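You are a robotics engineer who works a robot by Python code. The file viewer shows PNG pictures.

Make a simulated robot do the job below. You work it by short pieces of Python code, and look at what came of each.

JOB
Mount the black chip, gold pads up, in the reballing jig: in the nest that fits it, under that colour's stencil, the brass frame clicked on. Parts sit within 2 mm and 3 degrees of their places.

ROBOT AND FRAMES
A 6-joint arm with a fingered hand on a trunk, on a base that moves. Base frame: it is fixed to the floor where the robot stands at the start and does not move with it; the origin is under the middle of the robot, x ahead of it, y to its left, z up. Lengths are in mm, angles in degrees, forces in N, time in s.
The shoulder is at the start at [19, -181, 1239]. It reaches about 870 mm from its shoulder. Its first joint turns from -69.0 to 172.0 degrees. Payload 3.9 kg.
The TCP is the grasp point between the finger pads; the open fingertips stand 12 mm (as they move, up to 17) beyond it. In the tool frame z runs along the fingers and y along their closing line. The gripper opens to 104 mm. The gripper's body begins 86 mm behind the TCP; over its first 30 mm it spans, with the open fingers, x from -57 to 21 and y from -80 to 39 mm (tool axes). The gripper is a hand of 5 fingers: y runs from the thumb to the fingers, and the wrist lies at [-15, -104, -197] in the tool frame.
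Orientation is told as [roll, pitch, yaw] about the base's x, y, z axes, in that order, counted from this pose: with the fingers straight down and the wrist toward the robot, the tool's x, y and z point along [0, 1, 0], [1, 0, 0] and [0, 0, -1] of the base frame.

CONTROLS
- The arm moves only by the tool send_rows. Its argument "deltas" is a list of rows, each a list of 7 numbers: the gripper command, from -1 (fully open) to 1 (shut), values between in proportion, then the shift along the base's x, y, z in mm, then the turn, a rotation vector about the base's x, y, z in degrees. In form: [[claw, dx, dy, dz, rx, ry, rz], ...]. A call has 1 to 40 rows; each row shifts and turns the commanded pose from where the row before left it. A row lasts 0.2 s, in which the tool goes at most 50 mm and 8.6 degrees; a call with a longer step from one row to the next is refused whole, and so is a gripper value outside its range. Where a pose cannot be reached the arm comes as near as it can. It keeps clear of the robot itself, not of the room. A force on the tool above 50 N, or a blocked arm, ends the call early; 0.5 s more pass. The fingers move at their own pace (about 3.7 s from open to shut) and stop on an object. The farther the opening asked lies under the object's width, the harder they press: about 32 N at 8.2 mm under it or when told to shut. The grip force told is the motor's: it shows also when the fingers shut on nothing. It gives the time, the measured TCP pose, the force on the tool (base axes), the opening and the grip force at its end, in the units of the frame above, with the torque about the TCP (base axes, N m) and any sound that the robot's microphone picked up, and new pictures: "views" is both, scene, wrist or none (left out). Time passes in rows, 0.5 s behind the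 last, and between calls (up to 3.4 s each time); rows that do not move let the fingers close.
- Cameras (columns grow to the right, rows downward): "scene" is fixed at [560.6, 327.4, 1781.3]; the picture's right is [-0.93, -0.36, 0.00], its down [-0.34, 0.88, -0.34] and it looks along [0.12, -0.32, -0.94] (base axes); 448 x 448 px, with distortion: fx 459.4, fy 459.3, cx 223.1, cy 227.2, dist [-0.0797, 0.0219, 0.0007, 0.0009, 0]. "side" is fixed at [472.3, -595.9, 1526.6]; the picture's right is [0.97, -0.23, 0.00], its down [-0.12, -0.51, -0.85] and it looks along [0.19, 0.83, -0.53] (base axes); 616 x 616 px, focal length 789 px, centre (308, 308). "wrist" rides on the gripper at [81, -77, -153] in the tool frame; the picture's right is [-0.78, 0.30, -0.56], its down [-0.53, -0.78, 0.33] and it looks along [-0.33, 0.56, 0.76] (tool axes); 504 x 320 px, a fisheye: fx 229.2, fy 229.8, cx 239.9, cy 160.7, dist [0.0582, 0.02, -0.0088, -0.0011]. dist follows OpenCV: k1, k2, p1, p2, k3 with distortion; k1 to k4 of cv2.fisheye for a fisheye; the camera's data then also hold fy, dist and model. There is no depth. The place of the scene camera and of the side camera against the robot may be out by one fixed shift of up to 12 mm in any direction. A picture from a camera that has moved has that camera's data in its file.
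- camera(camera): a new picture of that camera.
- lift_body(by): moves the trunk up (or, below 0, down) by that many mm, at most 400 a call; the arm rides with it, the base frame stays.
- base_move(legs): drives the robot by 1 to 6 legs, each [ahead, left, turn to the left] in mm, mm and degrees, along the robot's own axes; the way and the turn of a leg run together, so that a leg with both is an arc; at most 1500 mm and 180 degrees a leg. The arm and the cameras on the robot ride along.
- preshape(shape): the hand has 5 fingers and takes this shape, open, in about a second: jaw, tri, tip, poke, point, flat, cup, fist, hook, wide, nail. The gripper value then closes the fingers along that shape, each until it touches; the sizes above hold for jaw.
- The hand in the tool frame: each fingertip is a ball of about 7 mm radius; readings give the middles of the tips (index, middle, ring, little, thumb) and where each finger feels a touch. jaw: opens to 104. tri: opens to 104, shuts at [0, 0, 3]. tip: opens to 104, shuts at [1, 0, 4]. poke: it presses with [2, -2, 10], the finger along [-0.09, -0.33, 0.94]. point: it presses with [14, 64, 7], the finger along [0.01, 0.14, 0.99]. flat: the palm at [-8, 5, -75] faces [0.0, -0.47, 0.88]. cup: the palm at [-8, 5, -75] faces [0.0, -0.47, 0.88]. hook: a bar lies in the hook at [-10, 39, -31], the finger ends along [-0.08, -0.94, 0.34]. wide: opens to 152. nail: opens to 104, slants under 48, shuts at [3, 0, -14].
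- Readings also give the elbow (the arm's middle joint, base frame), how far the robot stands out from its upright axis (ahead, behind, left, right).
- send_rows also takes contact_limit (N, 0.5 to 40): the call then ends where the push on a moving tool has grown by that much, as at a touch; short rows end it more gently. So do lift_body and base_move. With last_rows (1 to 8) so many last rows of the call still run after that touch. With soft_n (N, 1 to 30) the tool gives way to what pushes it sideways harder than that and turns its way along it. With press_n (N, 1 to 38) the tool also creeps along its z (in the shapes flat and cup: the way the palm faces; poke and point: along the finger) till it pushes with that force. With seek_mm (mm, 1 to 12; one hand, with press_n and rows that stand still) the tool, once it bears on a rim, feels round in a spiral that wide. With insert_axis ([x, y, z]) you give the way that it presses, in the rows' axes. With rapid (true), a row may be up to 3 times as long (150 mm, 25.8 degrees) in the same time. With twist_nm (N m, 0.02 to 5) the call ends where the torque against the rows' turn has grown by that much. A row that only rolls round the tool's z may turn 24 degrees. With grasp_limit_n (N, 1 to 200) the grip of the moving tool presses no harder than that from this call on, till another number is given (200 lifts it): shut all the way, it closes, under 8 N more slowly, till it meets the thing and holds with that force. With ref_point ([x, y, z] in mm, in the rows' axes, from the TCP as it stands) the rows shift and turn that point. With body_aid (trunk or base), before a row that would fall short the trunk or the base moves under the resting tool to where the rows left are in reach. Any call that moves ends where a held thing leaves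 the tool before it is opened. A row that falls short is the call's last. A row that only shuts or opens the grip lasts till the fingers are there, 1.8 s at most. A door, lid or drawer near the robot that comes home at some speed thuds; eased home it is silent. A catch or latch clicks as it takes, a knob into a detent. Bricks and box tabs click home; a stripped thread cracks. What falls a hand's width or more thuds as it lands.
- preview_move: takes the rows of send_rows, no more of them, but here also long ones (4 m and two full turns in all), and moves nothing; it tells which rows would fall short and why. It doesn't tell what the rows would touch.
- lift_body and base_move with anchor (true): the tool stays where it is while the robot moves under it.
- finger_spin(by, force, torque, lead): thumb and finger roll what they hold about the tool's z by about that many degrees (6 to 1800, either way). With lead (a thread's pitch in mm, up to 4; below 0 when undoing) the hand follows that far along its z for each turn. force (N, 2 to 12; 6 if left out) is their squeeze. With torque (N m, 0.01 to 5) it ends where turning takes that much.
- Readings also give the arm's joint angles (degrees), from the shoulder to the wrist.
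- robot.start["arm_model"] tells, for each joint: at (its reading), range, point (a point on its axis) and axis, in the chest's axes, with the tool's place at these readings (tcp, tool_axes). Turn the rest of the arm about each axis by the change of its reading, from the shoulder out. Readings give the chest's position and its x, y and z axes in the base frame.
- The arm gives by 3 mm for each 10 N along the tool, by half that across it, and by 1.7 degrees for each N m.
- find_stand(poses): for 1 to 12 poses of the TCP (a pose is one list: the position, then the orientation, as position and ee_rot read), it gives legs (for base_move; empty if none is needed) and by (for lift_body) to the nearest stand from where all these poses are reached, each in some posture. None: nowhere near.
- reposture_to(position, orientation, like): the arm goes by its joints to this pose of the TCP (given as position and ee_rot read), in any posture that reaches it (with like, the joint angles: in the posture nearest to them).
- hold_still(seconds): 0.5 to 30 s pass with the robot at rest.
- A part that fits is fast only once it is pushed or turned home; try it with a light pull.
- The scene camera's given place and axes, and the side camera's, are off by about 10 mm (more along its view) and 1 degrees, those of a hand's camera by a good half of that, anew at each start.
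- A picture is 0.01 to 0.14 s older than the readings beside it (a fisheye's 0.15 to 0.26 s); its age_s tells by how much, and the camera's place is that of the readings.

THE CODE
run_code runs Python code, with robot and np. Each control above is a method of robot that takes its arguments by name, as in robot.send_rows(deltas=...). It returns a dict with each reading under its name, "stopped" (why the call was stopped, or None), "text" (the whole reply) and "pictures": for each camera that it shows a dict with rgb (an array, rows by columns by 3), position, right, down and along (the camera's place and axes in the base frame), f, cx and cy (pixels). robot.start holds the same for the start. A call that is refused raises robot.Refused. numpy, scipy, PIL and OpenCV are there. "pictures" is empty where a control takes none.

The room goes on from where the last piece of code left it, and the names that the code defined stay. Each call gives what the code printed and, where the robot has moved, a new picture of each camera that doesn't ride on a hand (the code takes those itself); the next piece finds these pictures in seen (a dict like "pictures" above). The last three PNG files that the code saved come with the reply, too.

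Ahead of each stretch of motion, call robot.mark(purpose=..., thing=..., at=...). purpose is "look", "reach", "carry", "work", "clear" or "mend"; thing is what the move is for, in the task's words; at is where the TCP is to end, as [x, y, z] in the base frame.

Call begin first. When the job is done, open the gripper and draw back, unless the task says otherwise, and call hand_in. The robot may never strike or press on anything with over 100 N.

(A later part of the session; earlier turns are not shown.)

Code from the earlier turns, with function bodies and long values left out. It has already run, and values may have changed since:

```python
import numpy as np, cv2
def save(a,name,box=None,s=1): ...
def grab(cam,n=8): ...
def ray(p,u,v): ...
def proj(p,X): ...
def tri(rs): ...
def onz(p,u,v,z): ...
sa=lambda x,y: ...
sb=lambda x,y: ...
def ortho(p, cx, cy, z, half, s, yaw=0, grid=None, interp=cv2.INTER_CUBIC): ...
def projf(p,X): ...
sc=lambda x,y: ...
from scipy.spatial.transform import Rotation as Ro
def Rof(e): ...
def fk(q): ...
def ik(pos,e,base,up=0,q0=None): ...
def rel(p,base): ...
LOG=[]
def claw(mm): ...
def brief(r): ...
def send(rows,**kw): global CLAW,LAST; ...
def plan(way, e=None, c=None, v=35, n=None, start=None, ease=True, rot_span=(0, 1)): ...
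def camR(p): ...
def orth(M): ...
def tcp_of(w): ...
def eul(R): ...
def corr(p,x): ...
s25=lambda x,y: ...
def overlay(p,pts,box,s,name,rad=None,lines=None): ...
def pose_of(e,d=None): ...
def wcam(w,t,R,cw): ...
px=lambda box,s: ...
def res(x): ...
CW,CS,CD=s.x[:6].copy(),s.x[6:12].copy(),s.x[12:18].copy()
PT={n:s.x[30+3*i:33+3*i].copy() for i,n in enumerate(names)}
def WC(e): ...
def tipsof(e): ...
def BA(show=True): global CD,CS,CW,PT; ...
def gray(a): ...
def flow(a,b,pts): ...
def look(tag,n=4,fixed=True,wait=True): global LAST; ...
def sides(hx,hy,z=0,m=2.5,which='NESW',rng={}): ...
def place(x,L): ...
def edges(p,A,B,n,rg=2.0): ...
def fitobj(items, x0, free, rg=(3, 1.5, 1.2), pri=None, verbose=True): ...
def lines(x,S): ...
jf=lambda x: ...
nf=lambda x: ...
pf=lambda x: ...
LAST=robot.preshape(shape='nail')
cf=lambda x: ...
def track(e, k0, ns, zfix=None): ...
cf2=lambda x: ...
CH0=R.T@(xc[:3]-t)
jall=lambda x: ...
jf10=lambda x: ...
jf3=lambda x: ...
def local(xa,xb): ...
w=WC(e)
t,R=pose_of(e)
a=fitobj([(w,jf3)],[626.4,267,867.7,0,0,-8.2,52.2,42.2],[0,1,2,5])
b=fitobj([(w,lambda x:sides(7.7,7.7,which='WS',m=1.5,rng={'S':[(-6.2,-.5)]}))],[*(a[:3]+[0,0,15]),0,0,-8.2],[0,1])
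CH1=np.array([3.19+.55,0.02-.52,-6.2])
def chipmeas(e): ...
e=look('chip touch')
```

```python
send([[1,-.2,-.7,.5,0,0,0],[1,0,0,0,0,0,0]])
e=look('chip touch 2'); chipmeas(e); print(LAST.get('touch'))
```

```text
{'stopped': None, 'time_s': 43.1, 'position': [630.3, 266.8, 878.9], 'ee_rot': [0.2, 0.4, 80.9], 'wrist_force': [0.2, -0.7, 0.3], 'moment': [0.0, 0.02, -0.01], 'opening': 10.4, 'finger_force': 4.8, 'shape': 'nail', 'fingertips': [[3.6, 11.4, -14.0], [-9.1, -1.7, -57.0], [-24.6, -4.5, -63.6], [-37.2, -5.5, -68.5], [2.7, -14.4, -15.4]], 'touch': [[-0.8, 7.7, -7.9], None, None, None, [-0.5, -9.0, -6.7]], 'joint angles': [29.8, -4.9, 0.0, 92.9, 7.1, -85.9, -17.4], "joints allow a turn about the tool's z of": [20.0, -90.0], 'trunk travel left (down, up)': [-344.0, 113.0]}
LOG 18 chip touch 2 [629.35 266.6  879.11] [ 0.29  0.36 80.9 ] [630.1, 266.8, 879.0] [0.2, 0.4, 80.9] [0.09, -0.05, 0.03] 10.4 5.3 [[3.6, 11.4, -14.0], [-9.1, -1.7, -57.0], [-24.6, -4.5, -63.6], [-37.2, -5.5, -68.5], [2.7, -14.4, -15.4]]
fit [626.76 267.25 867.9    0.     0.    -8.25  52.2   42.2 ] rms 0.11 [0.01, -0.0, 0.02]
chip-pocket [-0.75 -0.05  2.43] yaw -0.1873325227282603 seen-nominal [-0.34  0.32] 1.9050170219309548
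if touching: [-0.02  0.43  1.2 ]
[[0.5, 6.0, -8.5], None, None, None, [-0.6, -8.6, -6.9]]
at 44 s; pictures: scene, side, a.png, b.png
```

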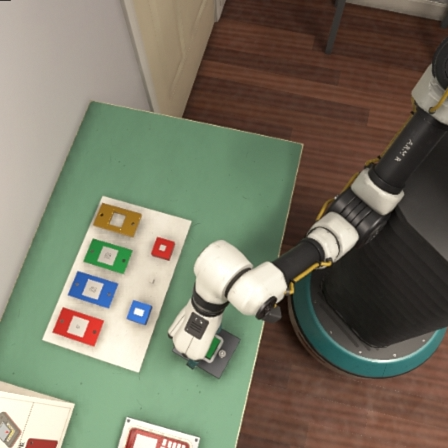

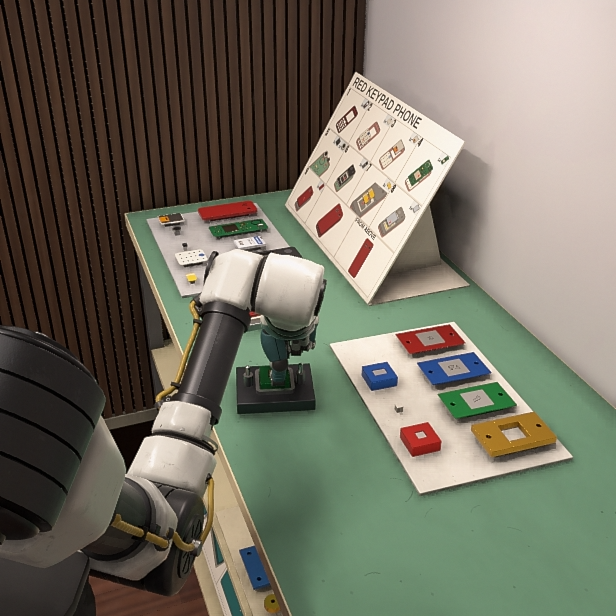

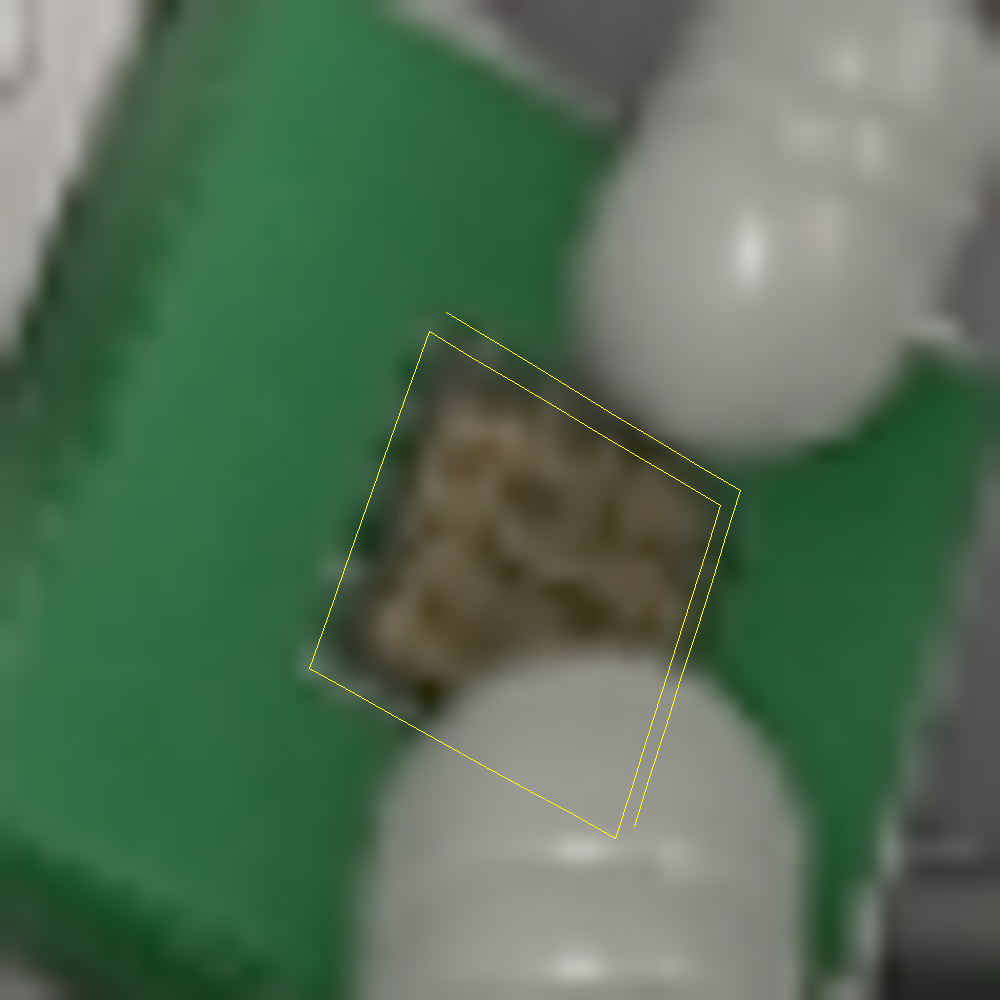

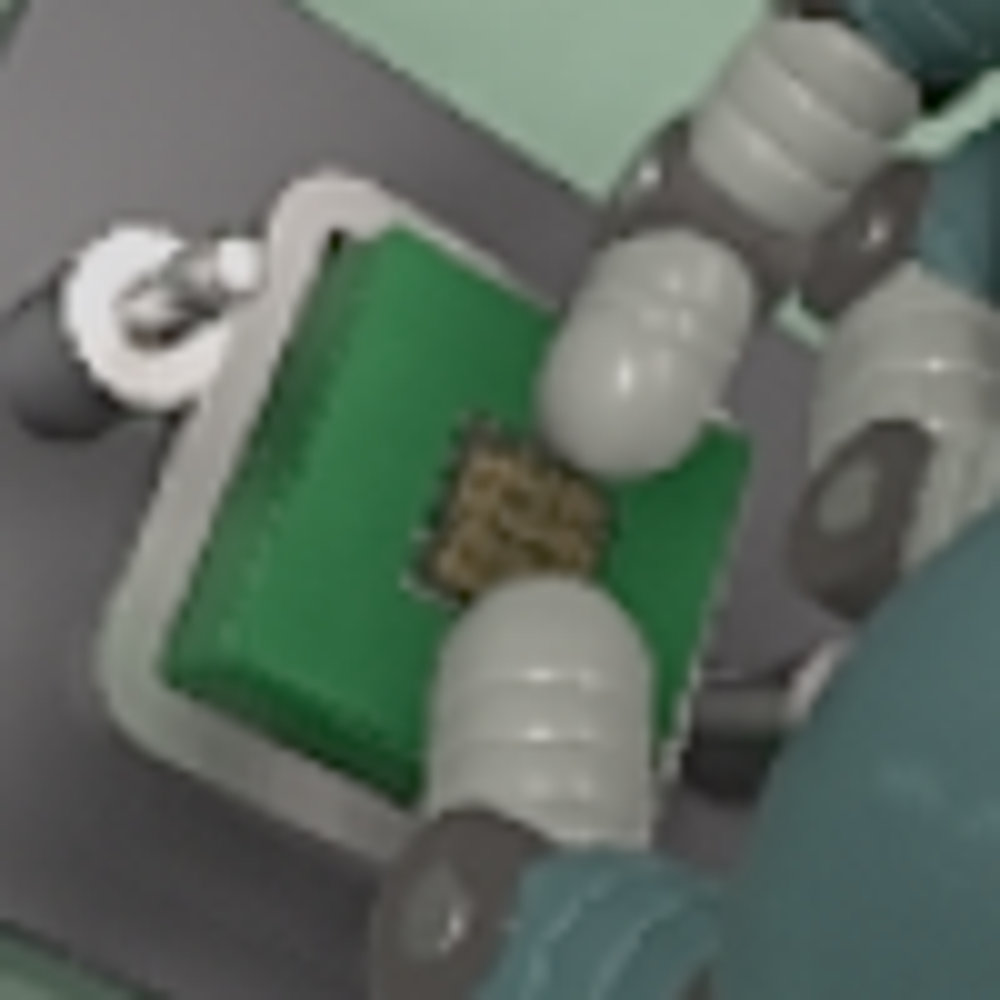

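```python
ims=[]
for k in(15,16,17,18):
    e=LOG[k]; w=WC(e); t,R=pose_of(e); ch=t+R@CH1; cy=eul(R)[2]-90+.66
    o=ortho(w,*ch,12,20,yaw=cy).astype(float); ims.append(255*(o/255)**.6)
    pw=o[140:360,:140].mean(0); ps=o[340:,100:150].mean(1)[::-1]
    print(k,'W R',pw[::8,0].round(0),'\n   W B',pw[::8,2].round(0),'\n   S B',ps[::8,2].round(0))
print((np.arange(140)[::8]+.5)/20-12)
save(np.vstack([np.hstack(ims[:2]),np.hstack(ims[2:])]),'a.png')
```

```text
15 W R [72. 72. 70. 68. 66. 64. 63. 62. 60. 55. 44. 31. 23. 25. 34. 43. 49. 53.] 
   W B [65. 64. 62. 59. 57. 55. 55. 54. 53. 48. 37. 24. 15. 15. 20. 25. 28. 29.] 
   S B [29. 42. 56. 66. 70. 69. 68. 69. 69. 61. 41. 23. 15. 15. 18. 22. 23. 22.]
16 W R [14. 14. 13. 13. 13. 14. 20. 33. 51. 63. 60. 42. 25. 22. 30. 40. 47. 52.] 
   W B [24. 24. 24. 23. 21. 21. 25. 35. 50. 60. 55. 36. 17. 11. 16. 22. 26. 28.] 
   S B [19. 19. 18. 18. 19. 23. 37. 58. 71. 64. 41. 21. 12. 12. 16. 21. 22. 22.]
17 W R [13. 13. 13. 13. 13. 13. 15. 20. 30. 41. 44. 36. 24. 22. 30. 40. 45. 47.] 
   W B [24. 24. 23. 23. 22. 22. 22. 26. 33. 42. 42. 32. 18. 13. 18. 25. 27. 25.] 
   S B [19. 18. 18. 17. 16. 17. 25. 44. 61. 58. 39. 22. 13. 13. 18. 24. 29. 30.]
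18 W R [15. 14. 14. 14. 14. 15. 16. 18. 19. 19. 18. 17. 18. 23. 33. 42. 49. 52.] 
   W B [26. 25. 25. 25. 25. 25. 26. 26. 25. 23. 20. 16. 14. 15. 21. 26. 28. 29.] 
   S B [21. 21. 20. 20. 20. 21. 21. 25. 31. 34. 28. 18. 13. 14. 18. 24. 27. 29.]
[-11.97 -11.57 -11.18 -10.78 -10.38  -9.97  -9.57  -9.18  -8.78  -8.38
  -7.97  -7.58  -7.17  -6.78  -6.38  -5.97  -5.58  -5.17]
at 44 s; pictures: a.png
```

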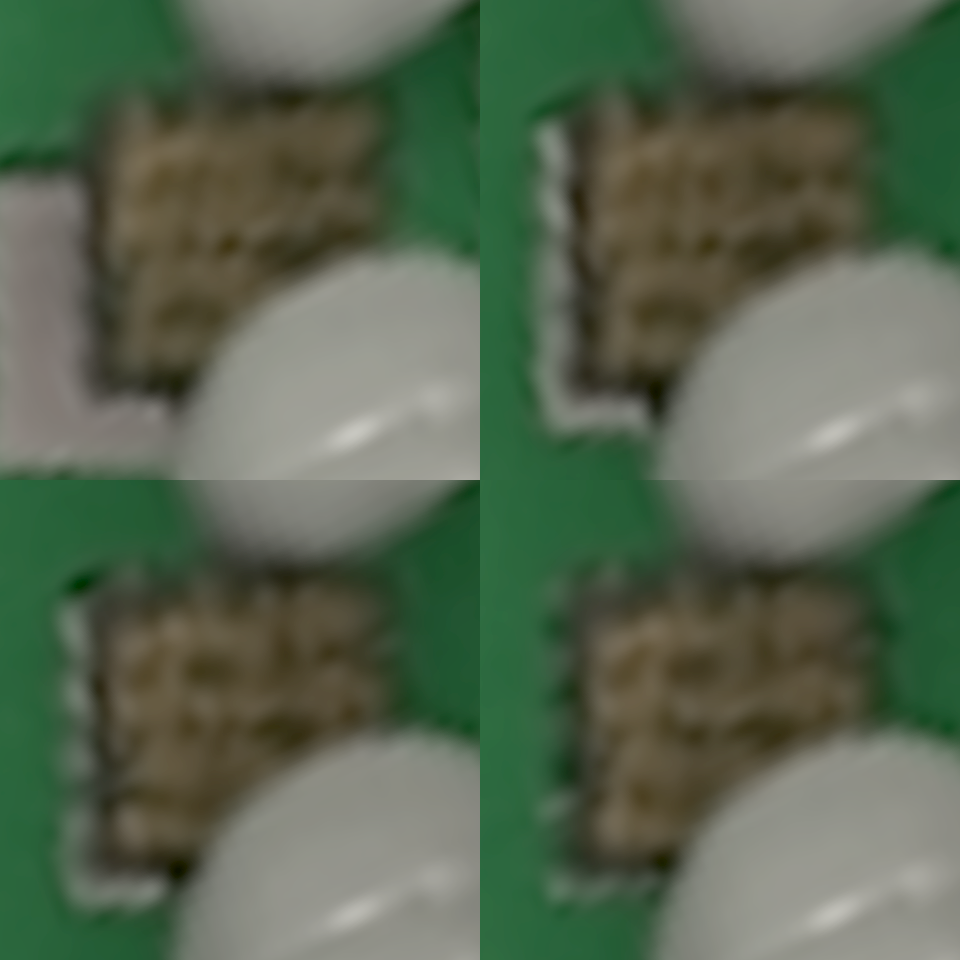

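```python
def gaps(e):
    w=WC(e); t,R=pose_of(e); ch=t+R@CH1; cy=eul(R)[2]-90+.66
    o=ortho(w,*ch,12,20,yaw=cy).astype(float)
    pw=o[140:360,:140].mean(0); ps=o[340:,100:150].mean(1)[::-1]
    print('W B',pw[::8,2].round(0),'\nS B',ps[::8,2].round(0)); save(255*(o/255)**.6,'c.png',None,1.5)
send([[1,.5,.25,-.2,0,0,0],[1,0,0,0,0,0,0]])
e=look('chip touch 3'); chipmeas(e); gaps(e)
```

```text
{'stopped': None, 'time_s': 44.5, 'position': [630.3, 266.9, 878.9], 'ee_rot': [0.1, 0.3, 80.9], 'wrist_force': [-0.5, -0.1, 1.6], 'moment': [0.02, -0.01, -0.01], 'opening': 10.4, 'finger_force': 5.1, 'shape': 'nail', 'fingertips': [[3.6, 11.4, -14.0], [-9.1, -1.7, -57.0], [-24.6, -4.5, -63.6], [-37.2, -5.5, -68.5], [2.7, -14.4, -15.4]], 'touch': [[1.7, 7.7, -8.1], None, None, None, [-0.6, -8.8, -7.9]], 'joint angles': [29.7, -4.8, 0.0, 92.9, 7.2, -85.7, -17.4], "joints allow a turn about the tool's z of": [20.0, -100.0], 'trunk travel left (down, up)': [-344.0, 113.0]}
LOG 19 chip touch 3 [629.71 266.66 878.99] [ 0.24  0.29 80.9 ] [630.4, 266.9, 878.9] [0.1, 0.3, 80.9] [-0.25, -0.05, 1.87] 10.4 5.2 [[3.6, 11.4, -14.0], [-9.1, -1.7, -57.0], [-24.6, -4.5, -63.6], [-37.2, -5.5, -68.5], [2.7, -14.4, -15.4]]
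fit [626.88 267.21 867.85   0.     0.    -8.27  52.2   42.2 ] rms 0.11 [0.0, 0.02, 0.01]
chip-pocket [-0.52  0.05  2.36] yaw -0.1695772599980252 seen-nominal [-0.07  0.01] 0.13686880097415965
if touching: [0.17 0.5  1.2 ]
W B [24. 24. 23. 23. 23. 23. 24. 25. 26. 25. 22. 17. 13. 13. 19. 24. 27. 28.] 
S B [19. 19. 19. 19. 18. 18. 19. 25. 35. 40. 31. 18. 12. 12. 17. 22. 26. 28.]
at 45 s; pictures: scene, side, a.png, b.png, c.png
```

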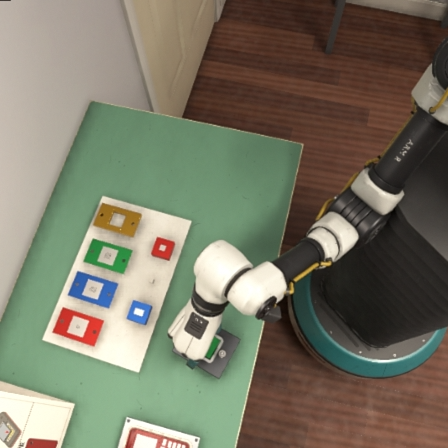

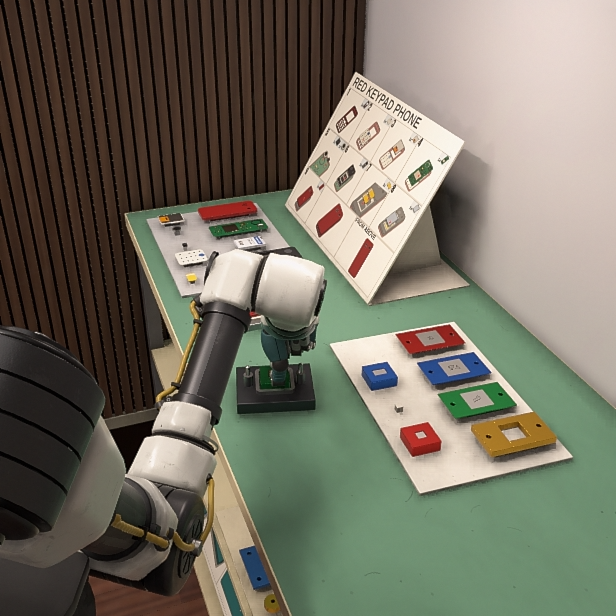

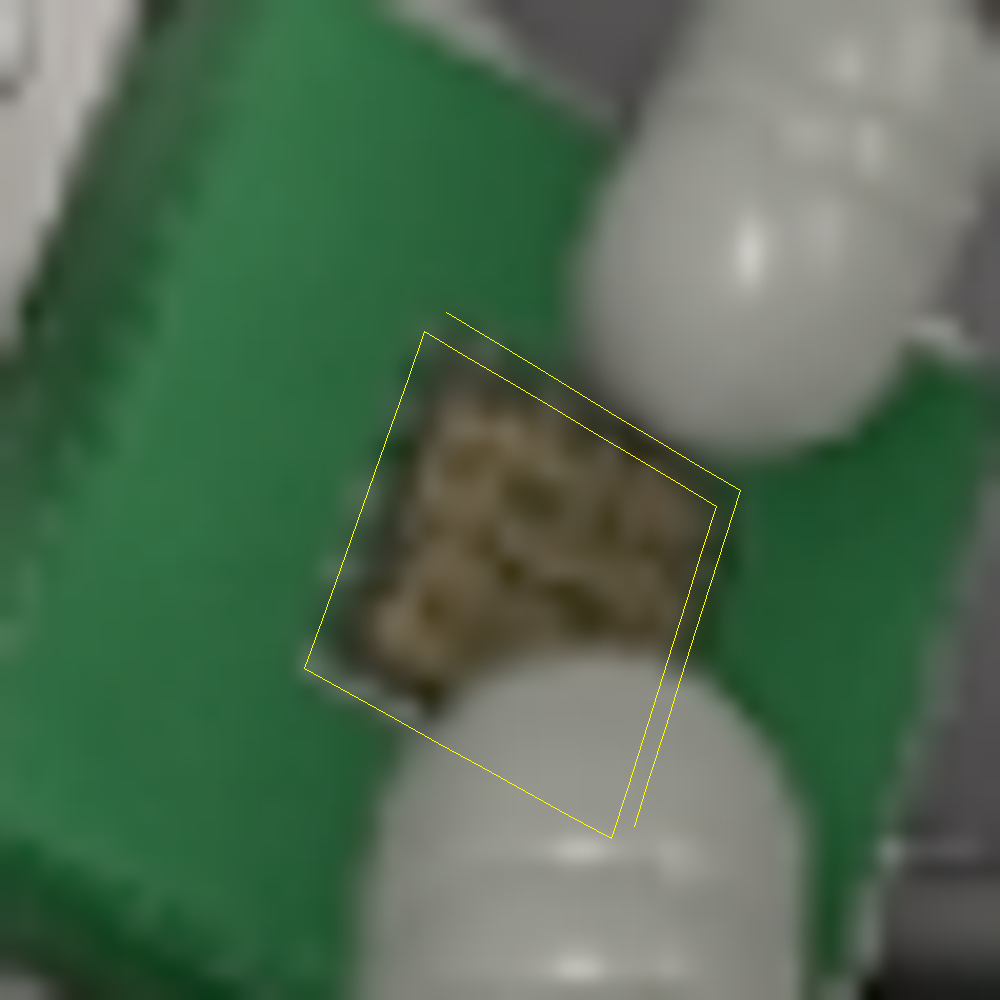

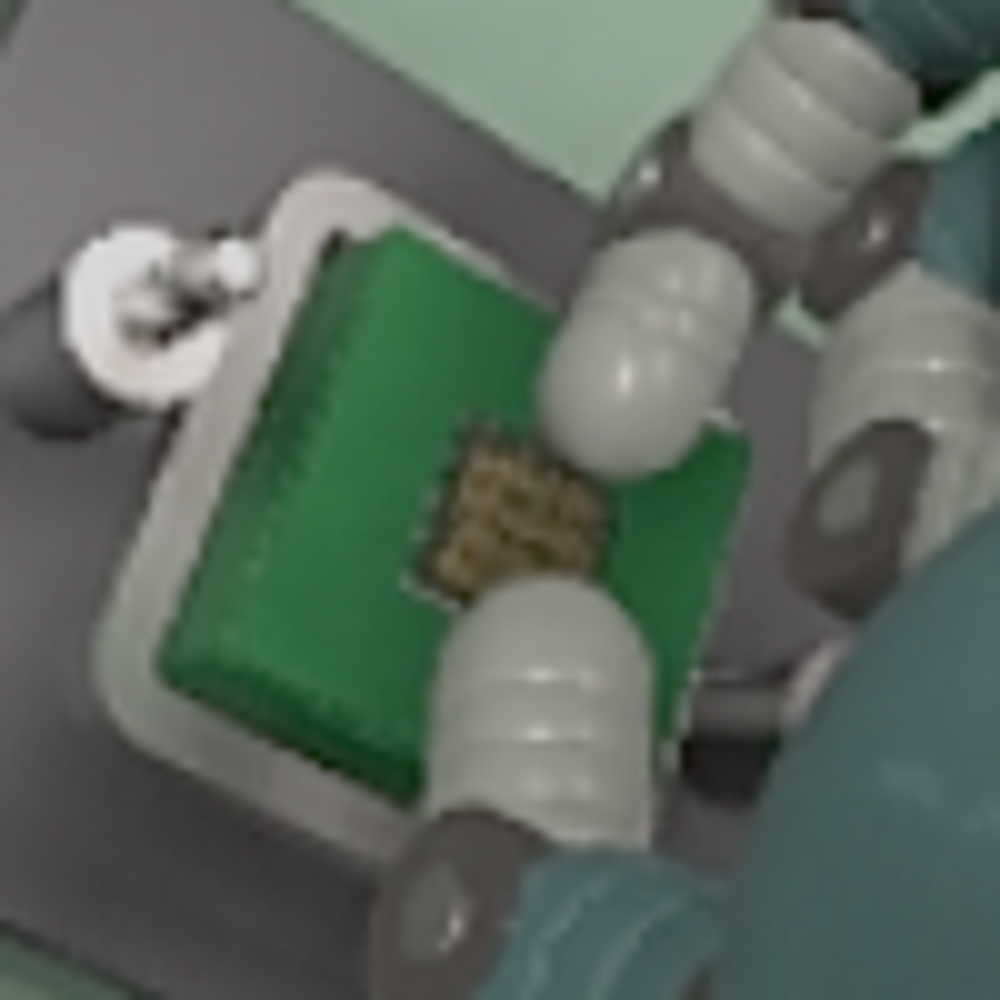

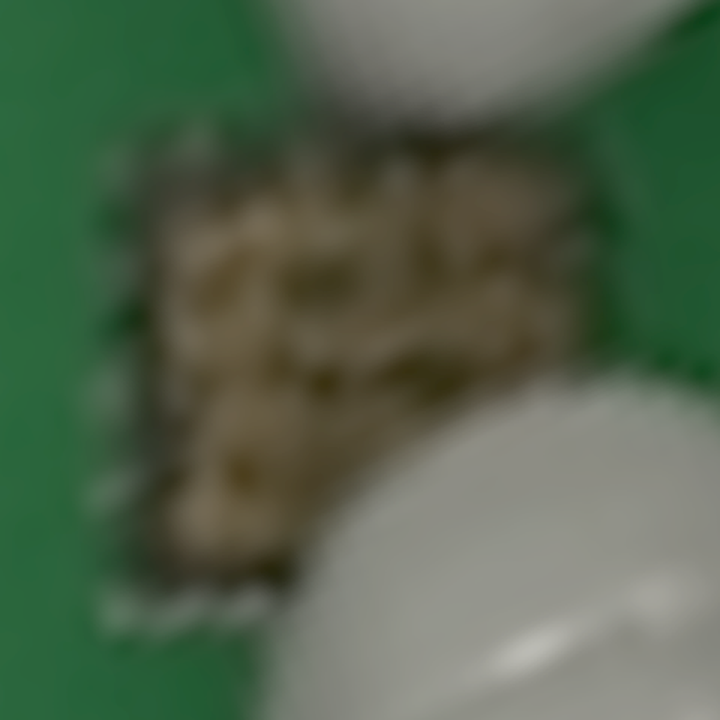

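```python
robot.mark(purpose='clear',thing='black chip',at=[630,267,879.5])
send([[1,.25,0,.4,0,0,0],[claw(19),0,0,0,0,0,0]])
e=look('chip released'); chipmeas(e); gaps(e); print(LAST.get('touch'))
```

```text
{'stopped': None, 'time_s': 46.2, 'position': [630.3, 264.8, 879.2], 'ee_rot': [0.1, 0.3, 80.9], 'wrist_force': [-0.5, 0.1, 1.5], 'moment': [0.01, -0.01, -0.01], 'opening': 19.6, 'finger_force': 0.0, 'shape': 'nail', 'fingertips': [[3.4, 16.2, -13.7], [-9.1, -1.7, -57.0], [-24.6, -4.5, -63.6], [-37.2, -5.5, -68.5], [3.3, -19.3, -15.2]], 'touch': [[5.9, 18.0, -6.9], None, None, None, None], 'joint angles': [29.7, -4.7, 0.0, 93.0, 7.3, -85.8, -17.4], "joints allow a turn about the tool's z of": [20.0, -100.0], 'trunk travel left (down, up)': [-344.0, 113.0]}
LOG 20 chip released [630.44 265.01 879.33] [ 0.22  0.32 80.86] [630.4, 264.9, 879.3] [0.1, 0.3, 80.9] [-0.27, -0.11, 0.96] 19.8 0.1 [[3.4, 16.2, -13.7], [-9.1, -1.7, -57.0], [-24.6, -4.5, -63.6], [-37.2, -5.5, -68.5], [3.3, -19.3, -15.2]]
fit [626.94 266.5  868.44   0.     0.    -8.36  52.2   42.2 ] rms 0.2 [-0.0, -0.0, -0.0]
chip-pocket [ 0.16 -0.9   2.1 ] yaw -0.12115387827820356 seen-nominal [ 0.3  -0.25] 1.3484000765447295
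if touching: [ 0.7  -0.54  1.2 ]
W B [26. 26. 25. 25. 26. 27. 27. 24. 18. 13. 12. 17. 25. 29. 29. 27. 24. 23.] 
S B [21. 21. 21. 22. 22. 22. 22. 22. 24. 24. 21. 15. 10. 11. 17. 25. 31. 32.]
[[6.0, 17.8, -6.9], None, None, None, None]
at 48 s; pictures: scene, side, a.png, b.png, c.png
```

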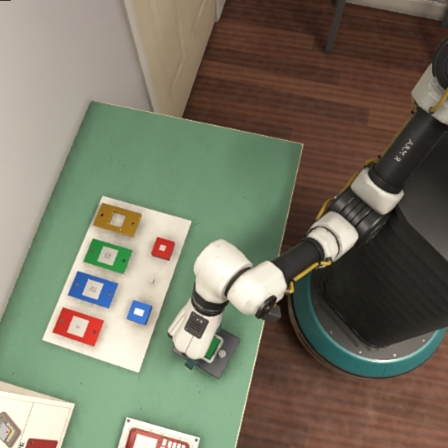

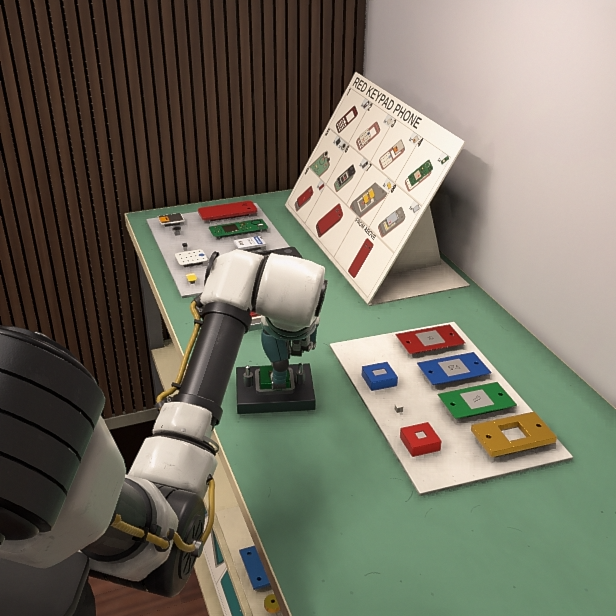

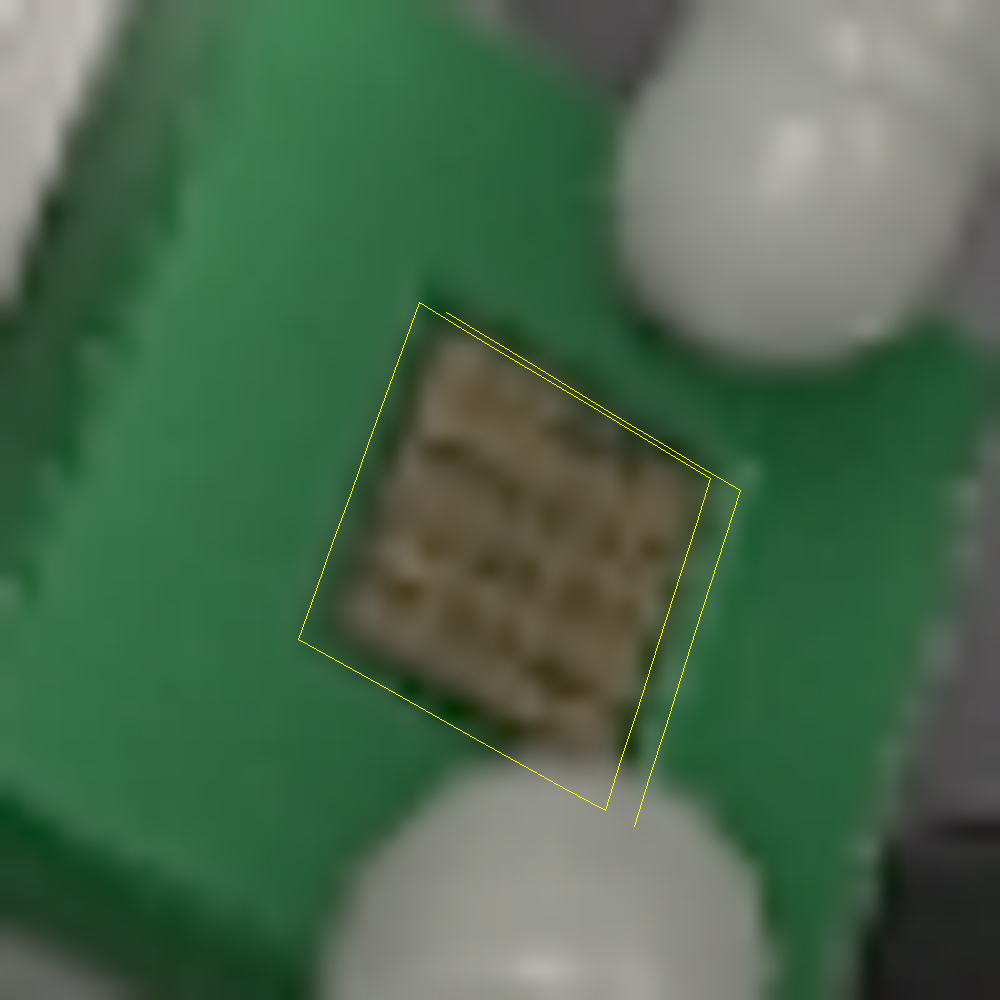

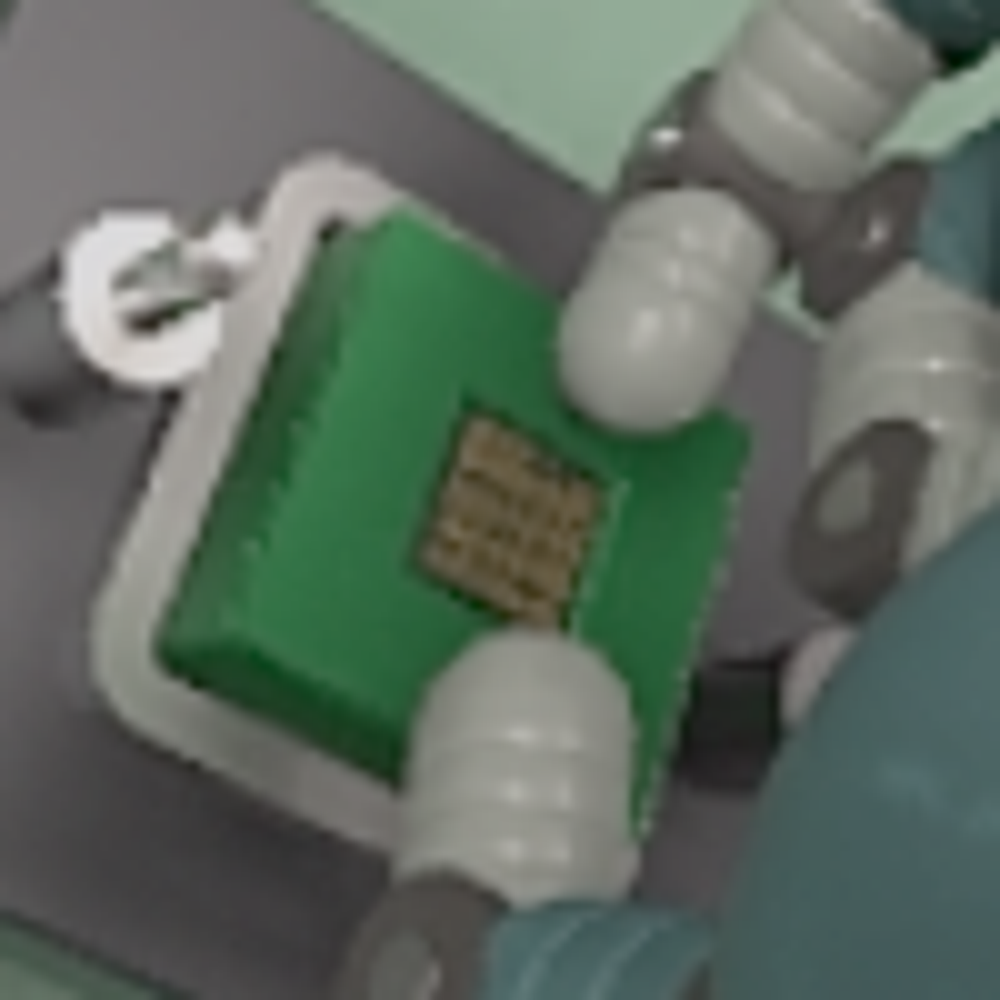

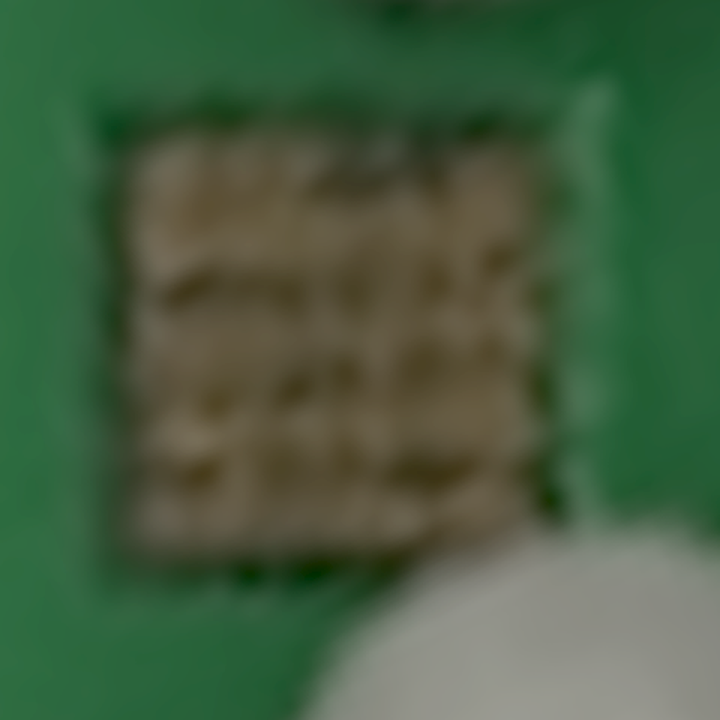

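```python
robot.mark(purpose='clear',thing='black chip',at=[640,262,925])
p=LAST['position']
send(plan([[p[0],p[1],910],[640,262,926]],None,v=30))
robot.mark(purpose='reach',thing='green stencil',at=[886,174,868])
LAST=robot.preshape(shape='tri'); brief(LAST); CLAW=-1
e=look('chip in',wait=False); w=WC(e)
a=fitobj([(w,jf10)],[626.4,267,867.7,0,0,-8.2,52.2,42.2],[0,1,2,5]); e['xj']=a
a10=fitobj([(WC(LOG[10]),jf10)],[626.4,267,867.7,0,0,-8.2,52.2,42.2],[0,1,2,5])
save(255*(np.hstack([ortho(WC(LOG[10]),*(a10[:3]+[0,0,15]),15,22,yaw=a10[5],grid=7.5),ortho(w,*(a[:3]+[0,0,15]),15,22,yaw=a[5],grid=7.5)])/255)**.7,'a.png')
GC=(PT['gh1']+PT['gh2'])/2; FC=(PT['fh1']+PT['fh2'])/2; print(GC,FC)
for p in (corr(LOG[20]['s'],CS),corr(LOG[20]['d'],CD),WC(LOG[0])):
    xs=fitobj([(p,jall)],[*GC,0,0,4.5,46,27],[0,1,5,6,7])
for p in (corr(LOG[20]['s'],CS),):
    xf=fitobj([(p,jall)],[*FC,0,0,4.5,46,27],[0,1,5,6,7])
save(LOG[20]['d']['rgb'],'b.png',(430,370,570,470),9)
save(LOG[14]['w']['rgb'],'c.png',(230,60,340,190),8)
```

```text
{'stopped': None, 'time_s': 48.7, 'position': [639.4, 261.7, 924.2], 'ee_rot': [0.1, 0.3, 80.9], 'wrist_force': [0.2, -0.2, 0.2], 'moment': [-0.03, 0.0, 0.06], 'opening': 18.8, 'finger_force': 0.1, 'shape': 'nail', 'fingertips': [[3.1, 16.8, -13.7], [-8.8, -4.1, -48.2], [-25.0, -7.7, -56.8], [-37.3, -8.1, -63.4], [2.4, -18.2, -14.7]], 'joint angles': [33.3, -3.3, 0.0, 96.5, 8.6, -92.8, -16.1], "joints allow a turn about the tool's z of": [30.0, -70.0], 'trunk travel left (down, up)': [-344.0, 113.0]}
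{'stopped': None, 'time_s': 49.6, 'position': [638.9, 261.9, 923.9], 'ee_rot': [0.3, 0.4, 80.9], 'wrist_force': [-0.8, 0.8, 0.3], 'moment': [-0.01, 0.03, -0.01], 'opening': 94.2, 'finger_force': 0.0, 'shape': 'tri', 'fingertips': [[7.8, 58.4, 2.9], [-9.1, 56.0, 4.6], [-24.6, -6.7, -55.8], [-35.7, -8.1, -62.2], [0.6, -57.0, 2.4]], 'joint angles': [33.3, -3.3, 0.0, 96.5, 8.6, -92.8, -16.1], 'trunk travel left (down, up)': [-344.0, 113.0]}
LOG 21 chip in [638.89 261.77 924.07] [ 0.34  0.36 80.91] [638.9, 261.9, 923.9] [0.3, 0.4, 80.9] None 94.2 0.0 [[7.8, 58.4, 2.9], [-9.1, 56.0, 4.6], [-24.6, -6.7, -55.8], [-35.7, -8.1, -62.2], [0.6, -57.0, 2.4]]
fit [626.84 267.01 868.11   0.     0.    -8.2   52.2   42.2 ] rms 0.13 [0.02, 0.12, -0.0, -0.04, -0.04]
fit [626.75 267.49 867.73   0.     0.    -7.97  52.2   42.2 ] rms 0.11 [0.01, 0.13, -0.04, -0.01, 0.02]
[886.19 173.92 865.04] [901.39  94.58 872.29]
fit [885.9  174.29 865.04   0.     0.     4.49  45.7   26.86] rms 0.1 [-0.0, -0.0, 0.0, -0.0]
fit [885.85 172.74 865.04   0.     0.     4.4   46.14  27.23] rms 0.13 [0.0, -0.0, 0.0, -0.05]
fit [885.83 173.06 865.04   0.     0.     4.41  46.44  26.74] rms 0.16 [0.02, 0.0, -0.0, -0.0]
fit [902.36  96.24 872.29   0.     0.     4.45  49.5   27.57] rms 0.14 [-0.01, 0.0, 0.0, 0.0]
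at 51 s; pictures: scene, side, a.png, b.png, c.png
```

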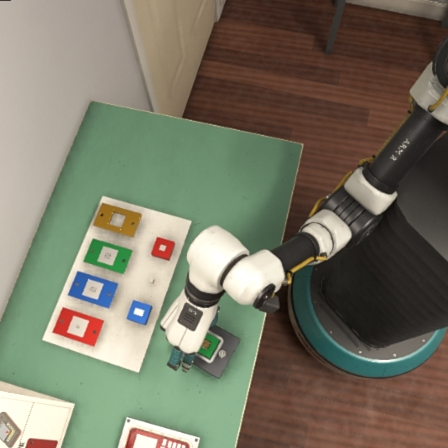

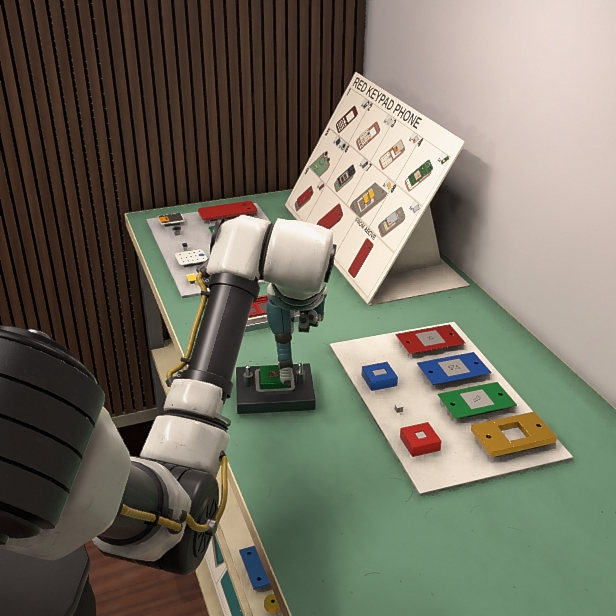

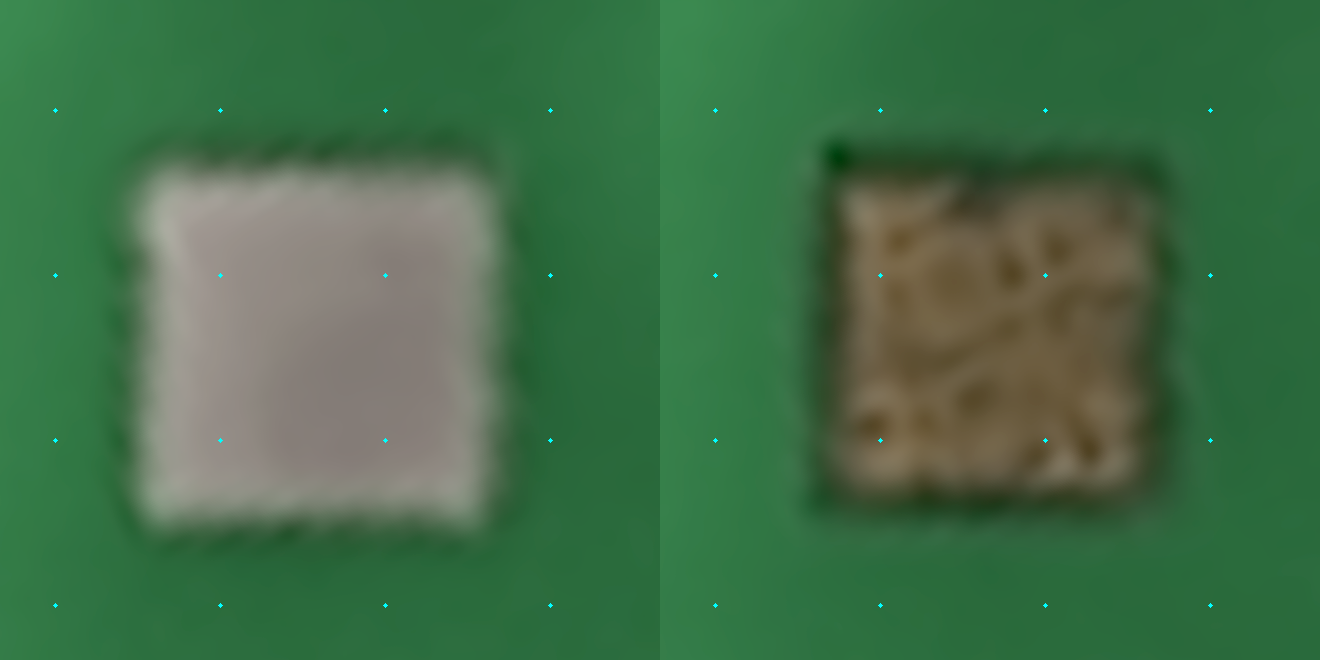

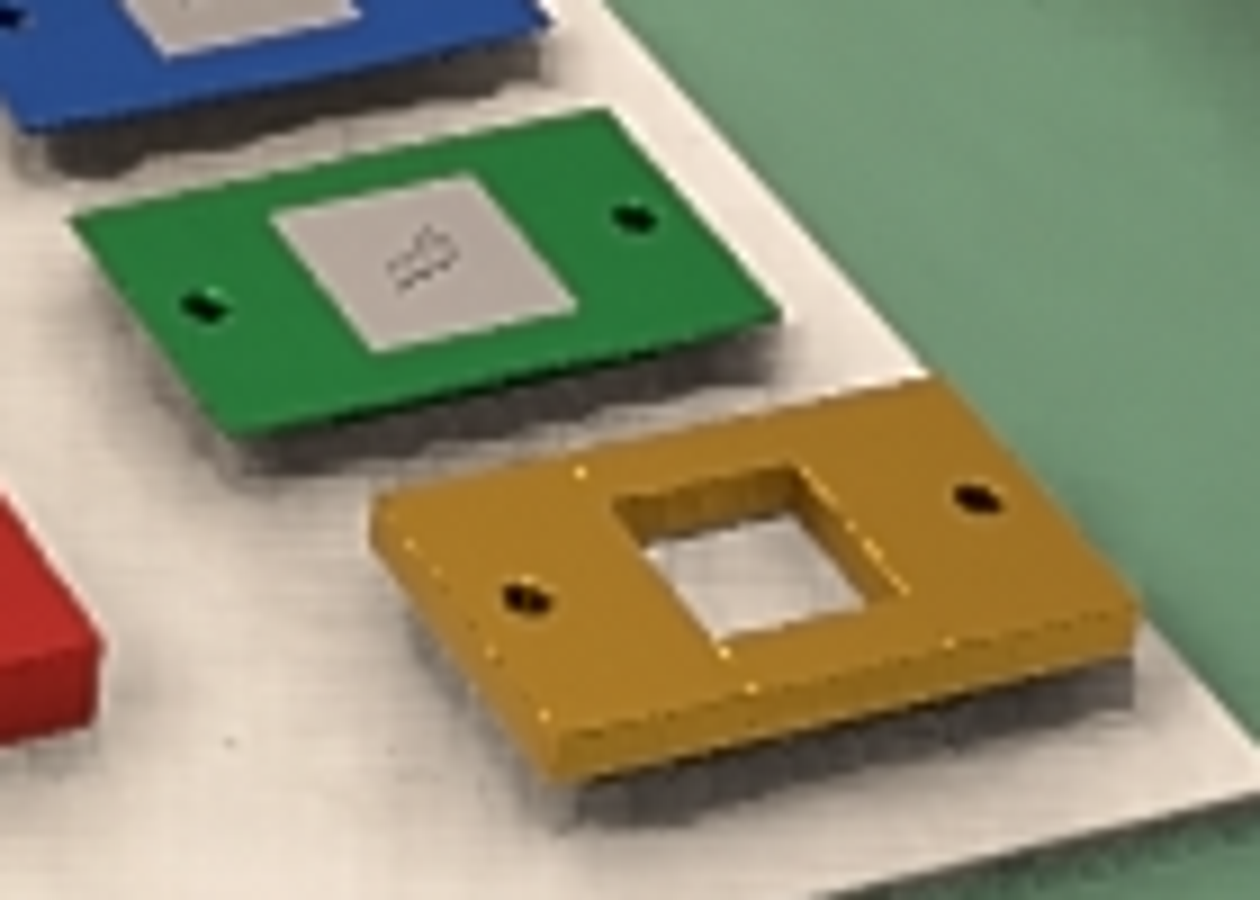

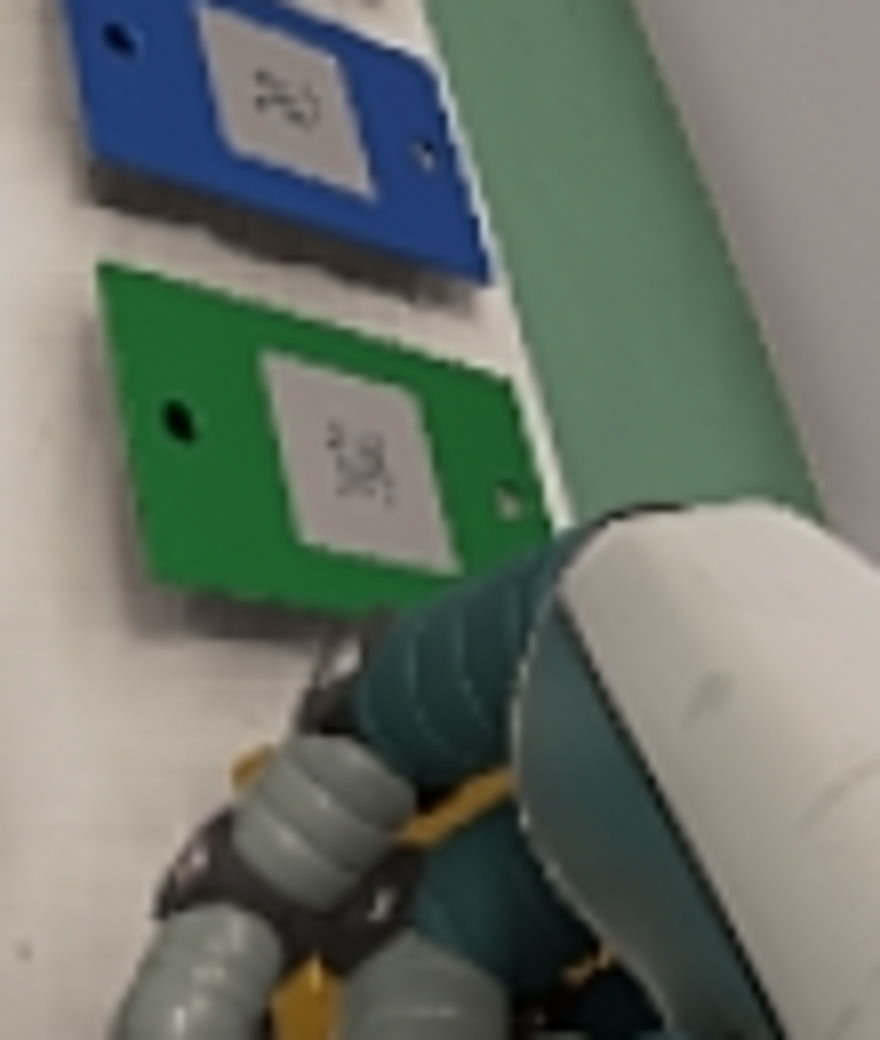

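```python
send(plan([[886,174,925],[886,174,884]],[0,0,94.4],claw(63),v=45,rot_span=(0,.8)))
e=look('above stencil')
t,R=track(e,1,['red','blue','gh1','rh1','fh1','mat4','j2','j3']); w=WC(e)
sf=lambda x:sides(x[6],x[7],which='NWS',rng={'N':[(-43,-12)],'S':[(-43,-8)]})
xs=fitobj([(w,sf)],[*GC,0,0,4.4,46.2,27.1],[0,1,5,7])
print('stencil in tool',R.T@(xs[:3]-t),xs[:3]-t)
overlay(w,tipsof(e)[[0,1,4]],(150,100,330,300),5,'a.png',7,lines(xs,sf(xs)))
save(e['w']['rgb'],'b.png',None,2.5)
```

```text
{'stopped': None, 'time_s': 55.9, 'position': [888.8, 173.0, 884.1], 'ee_rot': [-0.2, -0.3, 94.8], 'wrist_force': [0.0, 0.1, 0.4], 'moment': [-0.01, -0.04, 0.03], 'opening': 64.3, 'finger_force': 0.1, 'shape': 'tri', 'fingertips': [[9.0, 37.8, 4.1], [-8.7, 37.8, 4.7], [-25.1, -7.8, -55.0], [-35.7, -8.1, -62.2], [0.0, -40.4, 3.0]], 'joint angles': [54.8, 28.4, 0.0, 44.9, 46.9, -78.2, -54.5], "joints allow a turn about the tool's z of": [130.0, 0.0], 'trunk travel left (down, up)': [-344.0, 113.0]}
LOG 22 above stencil [889.01 173.05 884.48] [-0.09 -0.32 94.83] [888.8, 173.0, 884.0] [-0.2, -0.3, 94.8] [0.11, 0.3, -0.38] 64.3 0.1 [[9.0, 37.8, 4.1], [-8.7, 37.8, 4.7], [-25.1, -7.8, -55.0], [-35.7, -8.1, -62.2], [0.0, -40.4, 3.0]]
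track 4 [ 0.15 -0.15  0.33  0.06  0.08  0.26] [ 0.1 -0.  -0.1  0.1  0.2  0.1 -0.7 -1.3] [889.17 172.9  884.81] [-0.02 -0.39 95.09]
fit [887.31 174.3  865.04   0.     0.     4.79  46.2   27.1 ] rms 0.26 [-0.0, -0.01, -0.04]
stencil in tool [ 1.73  1.43 19.78] [ -1.86   1.4  -19.77]
at 56 s; pictures: scene, side, a.png, b.png
```

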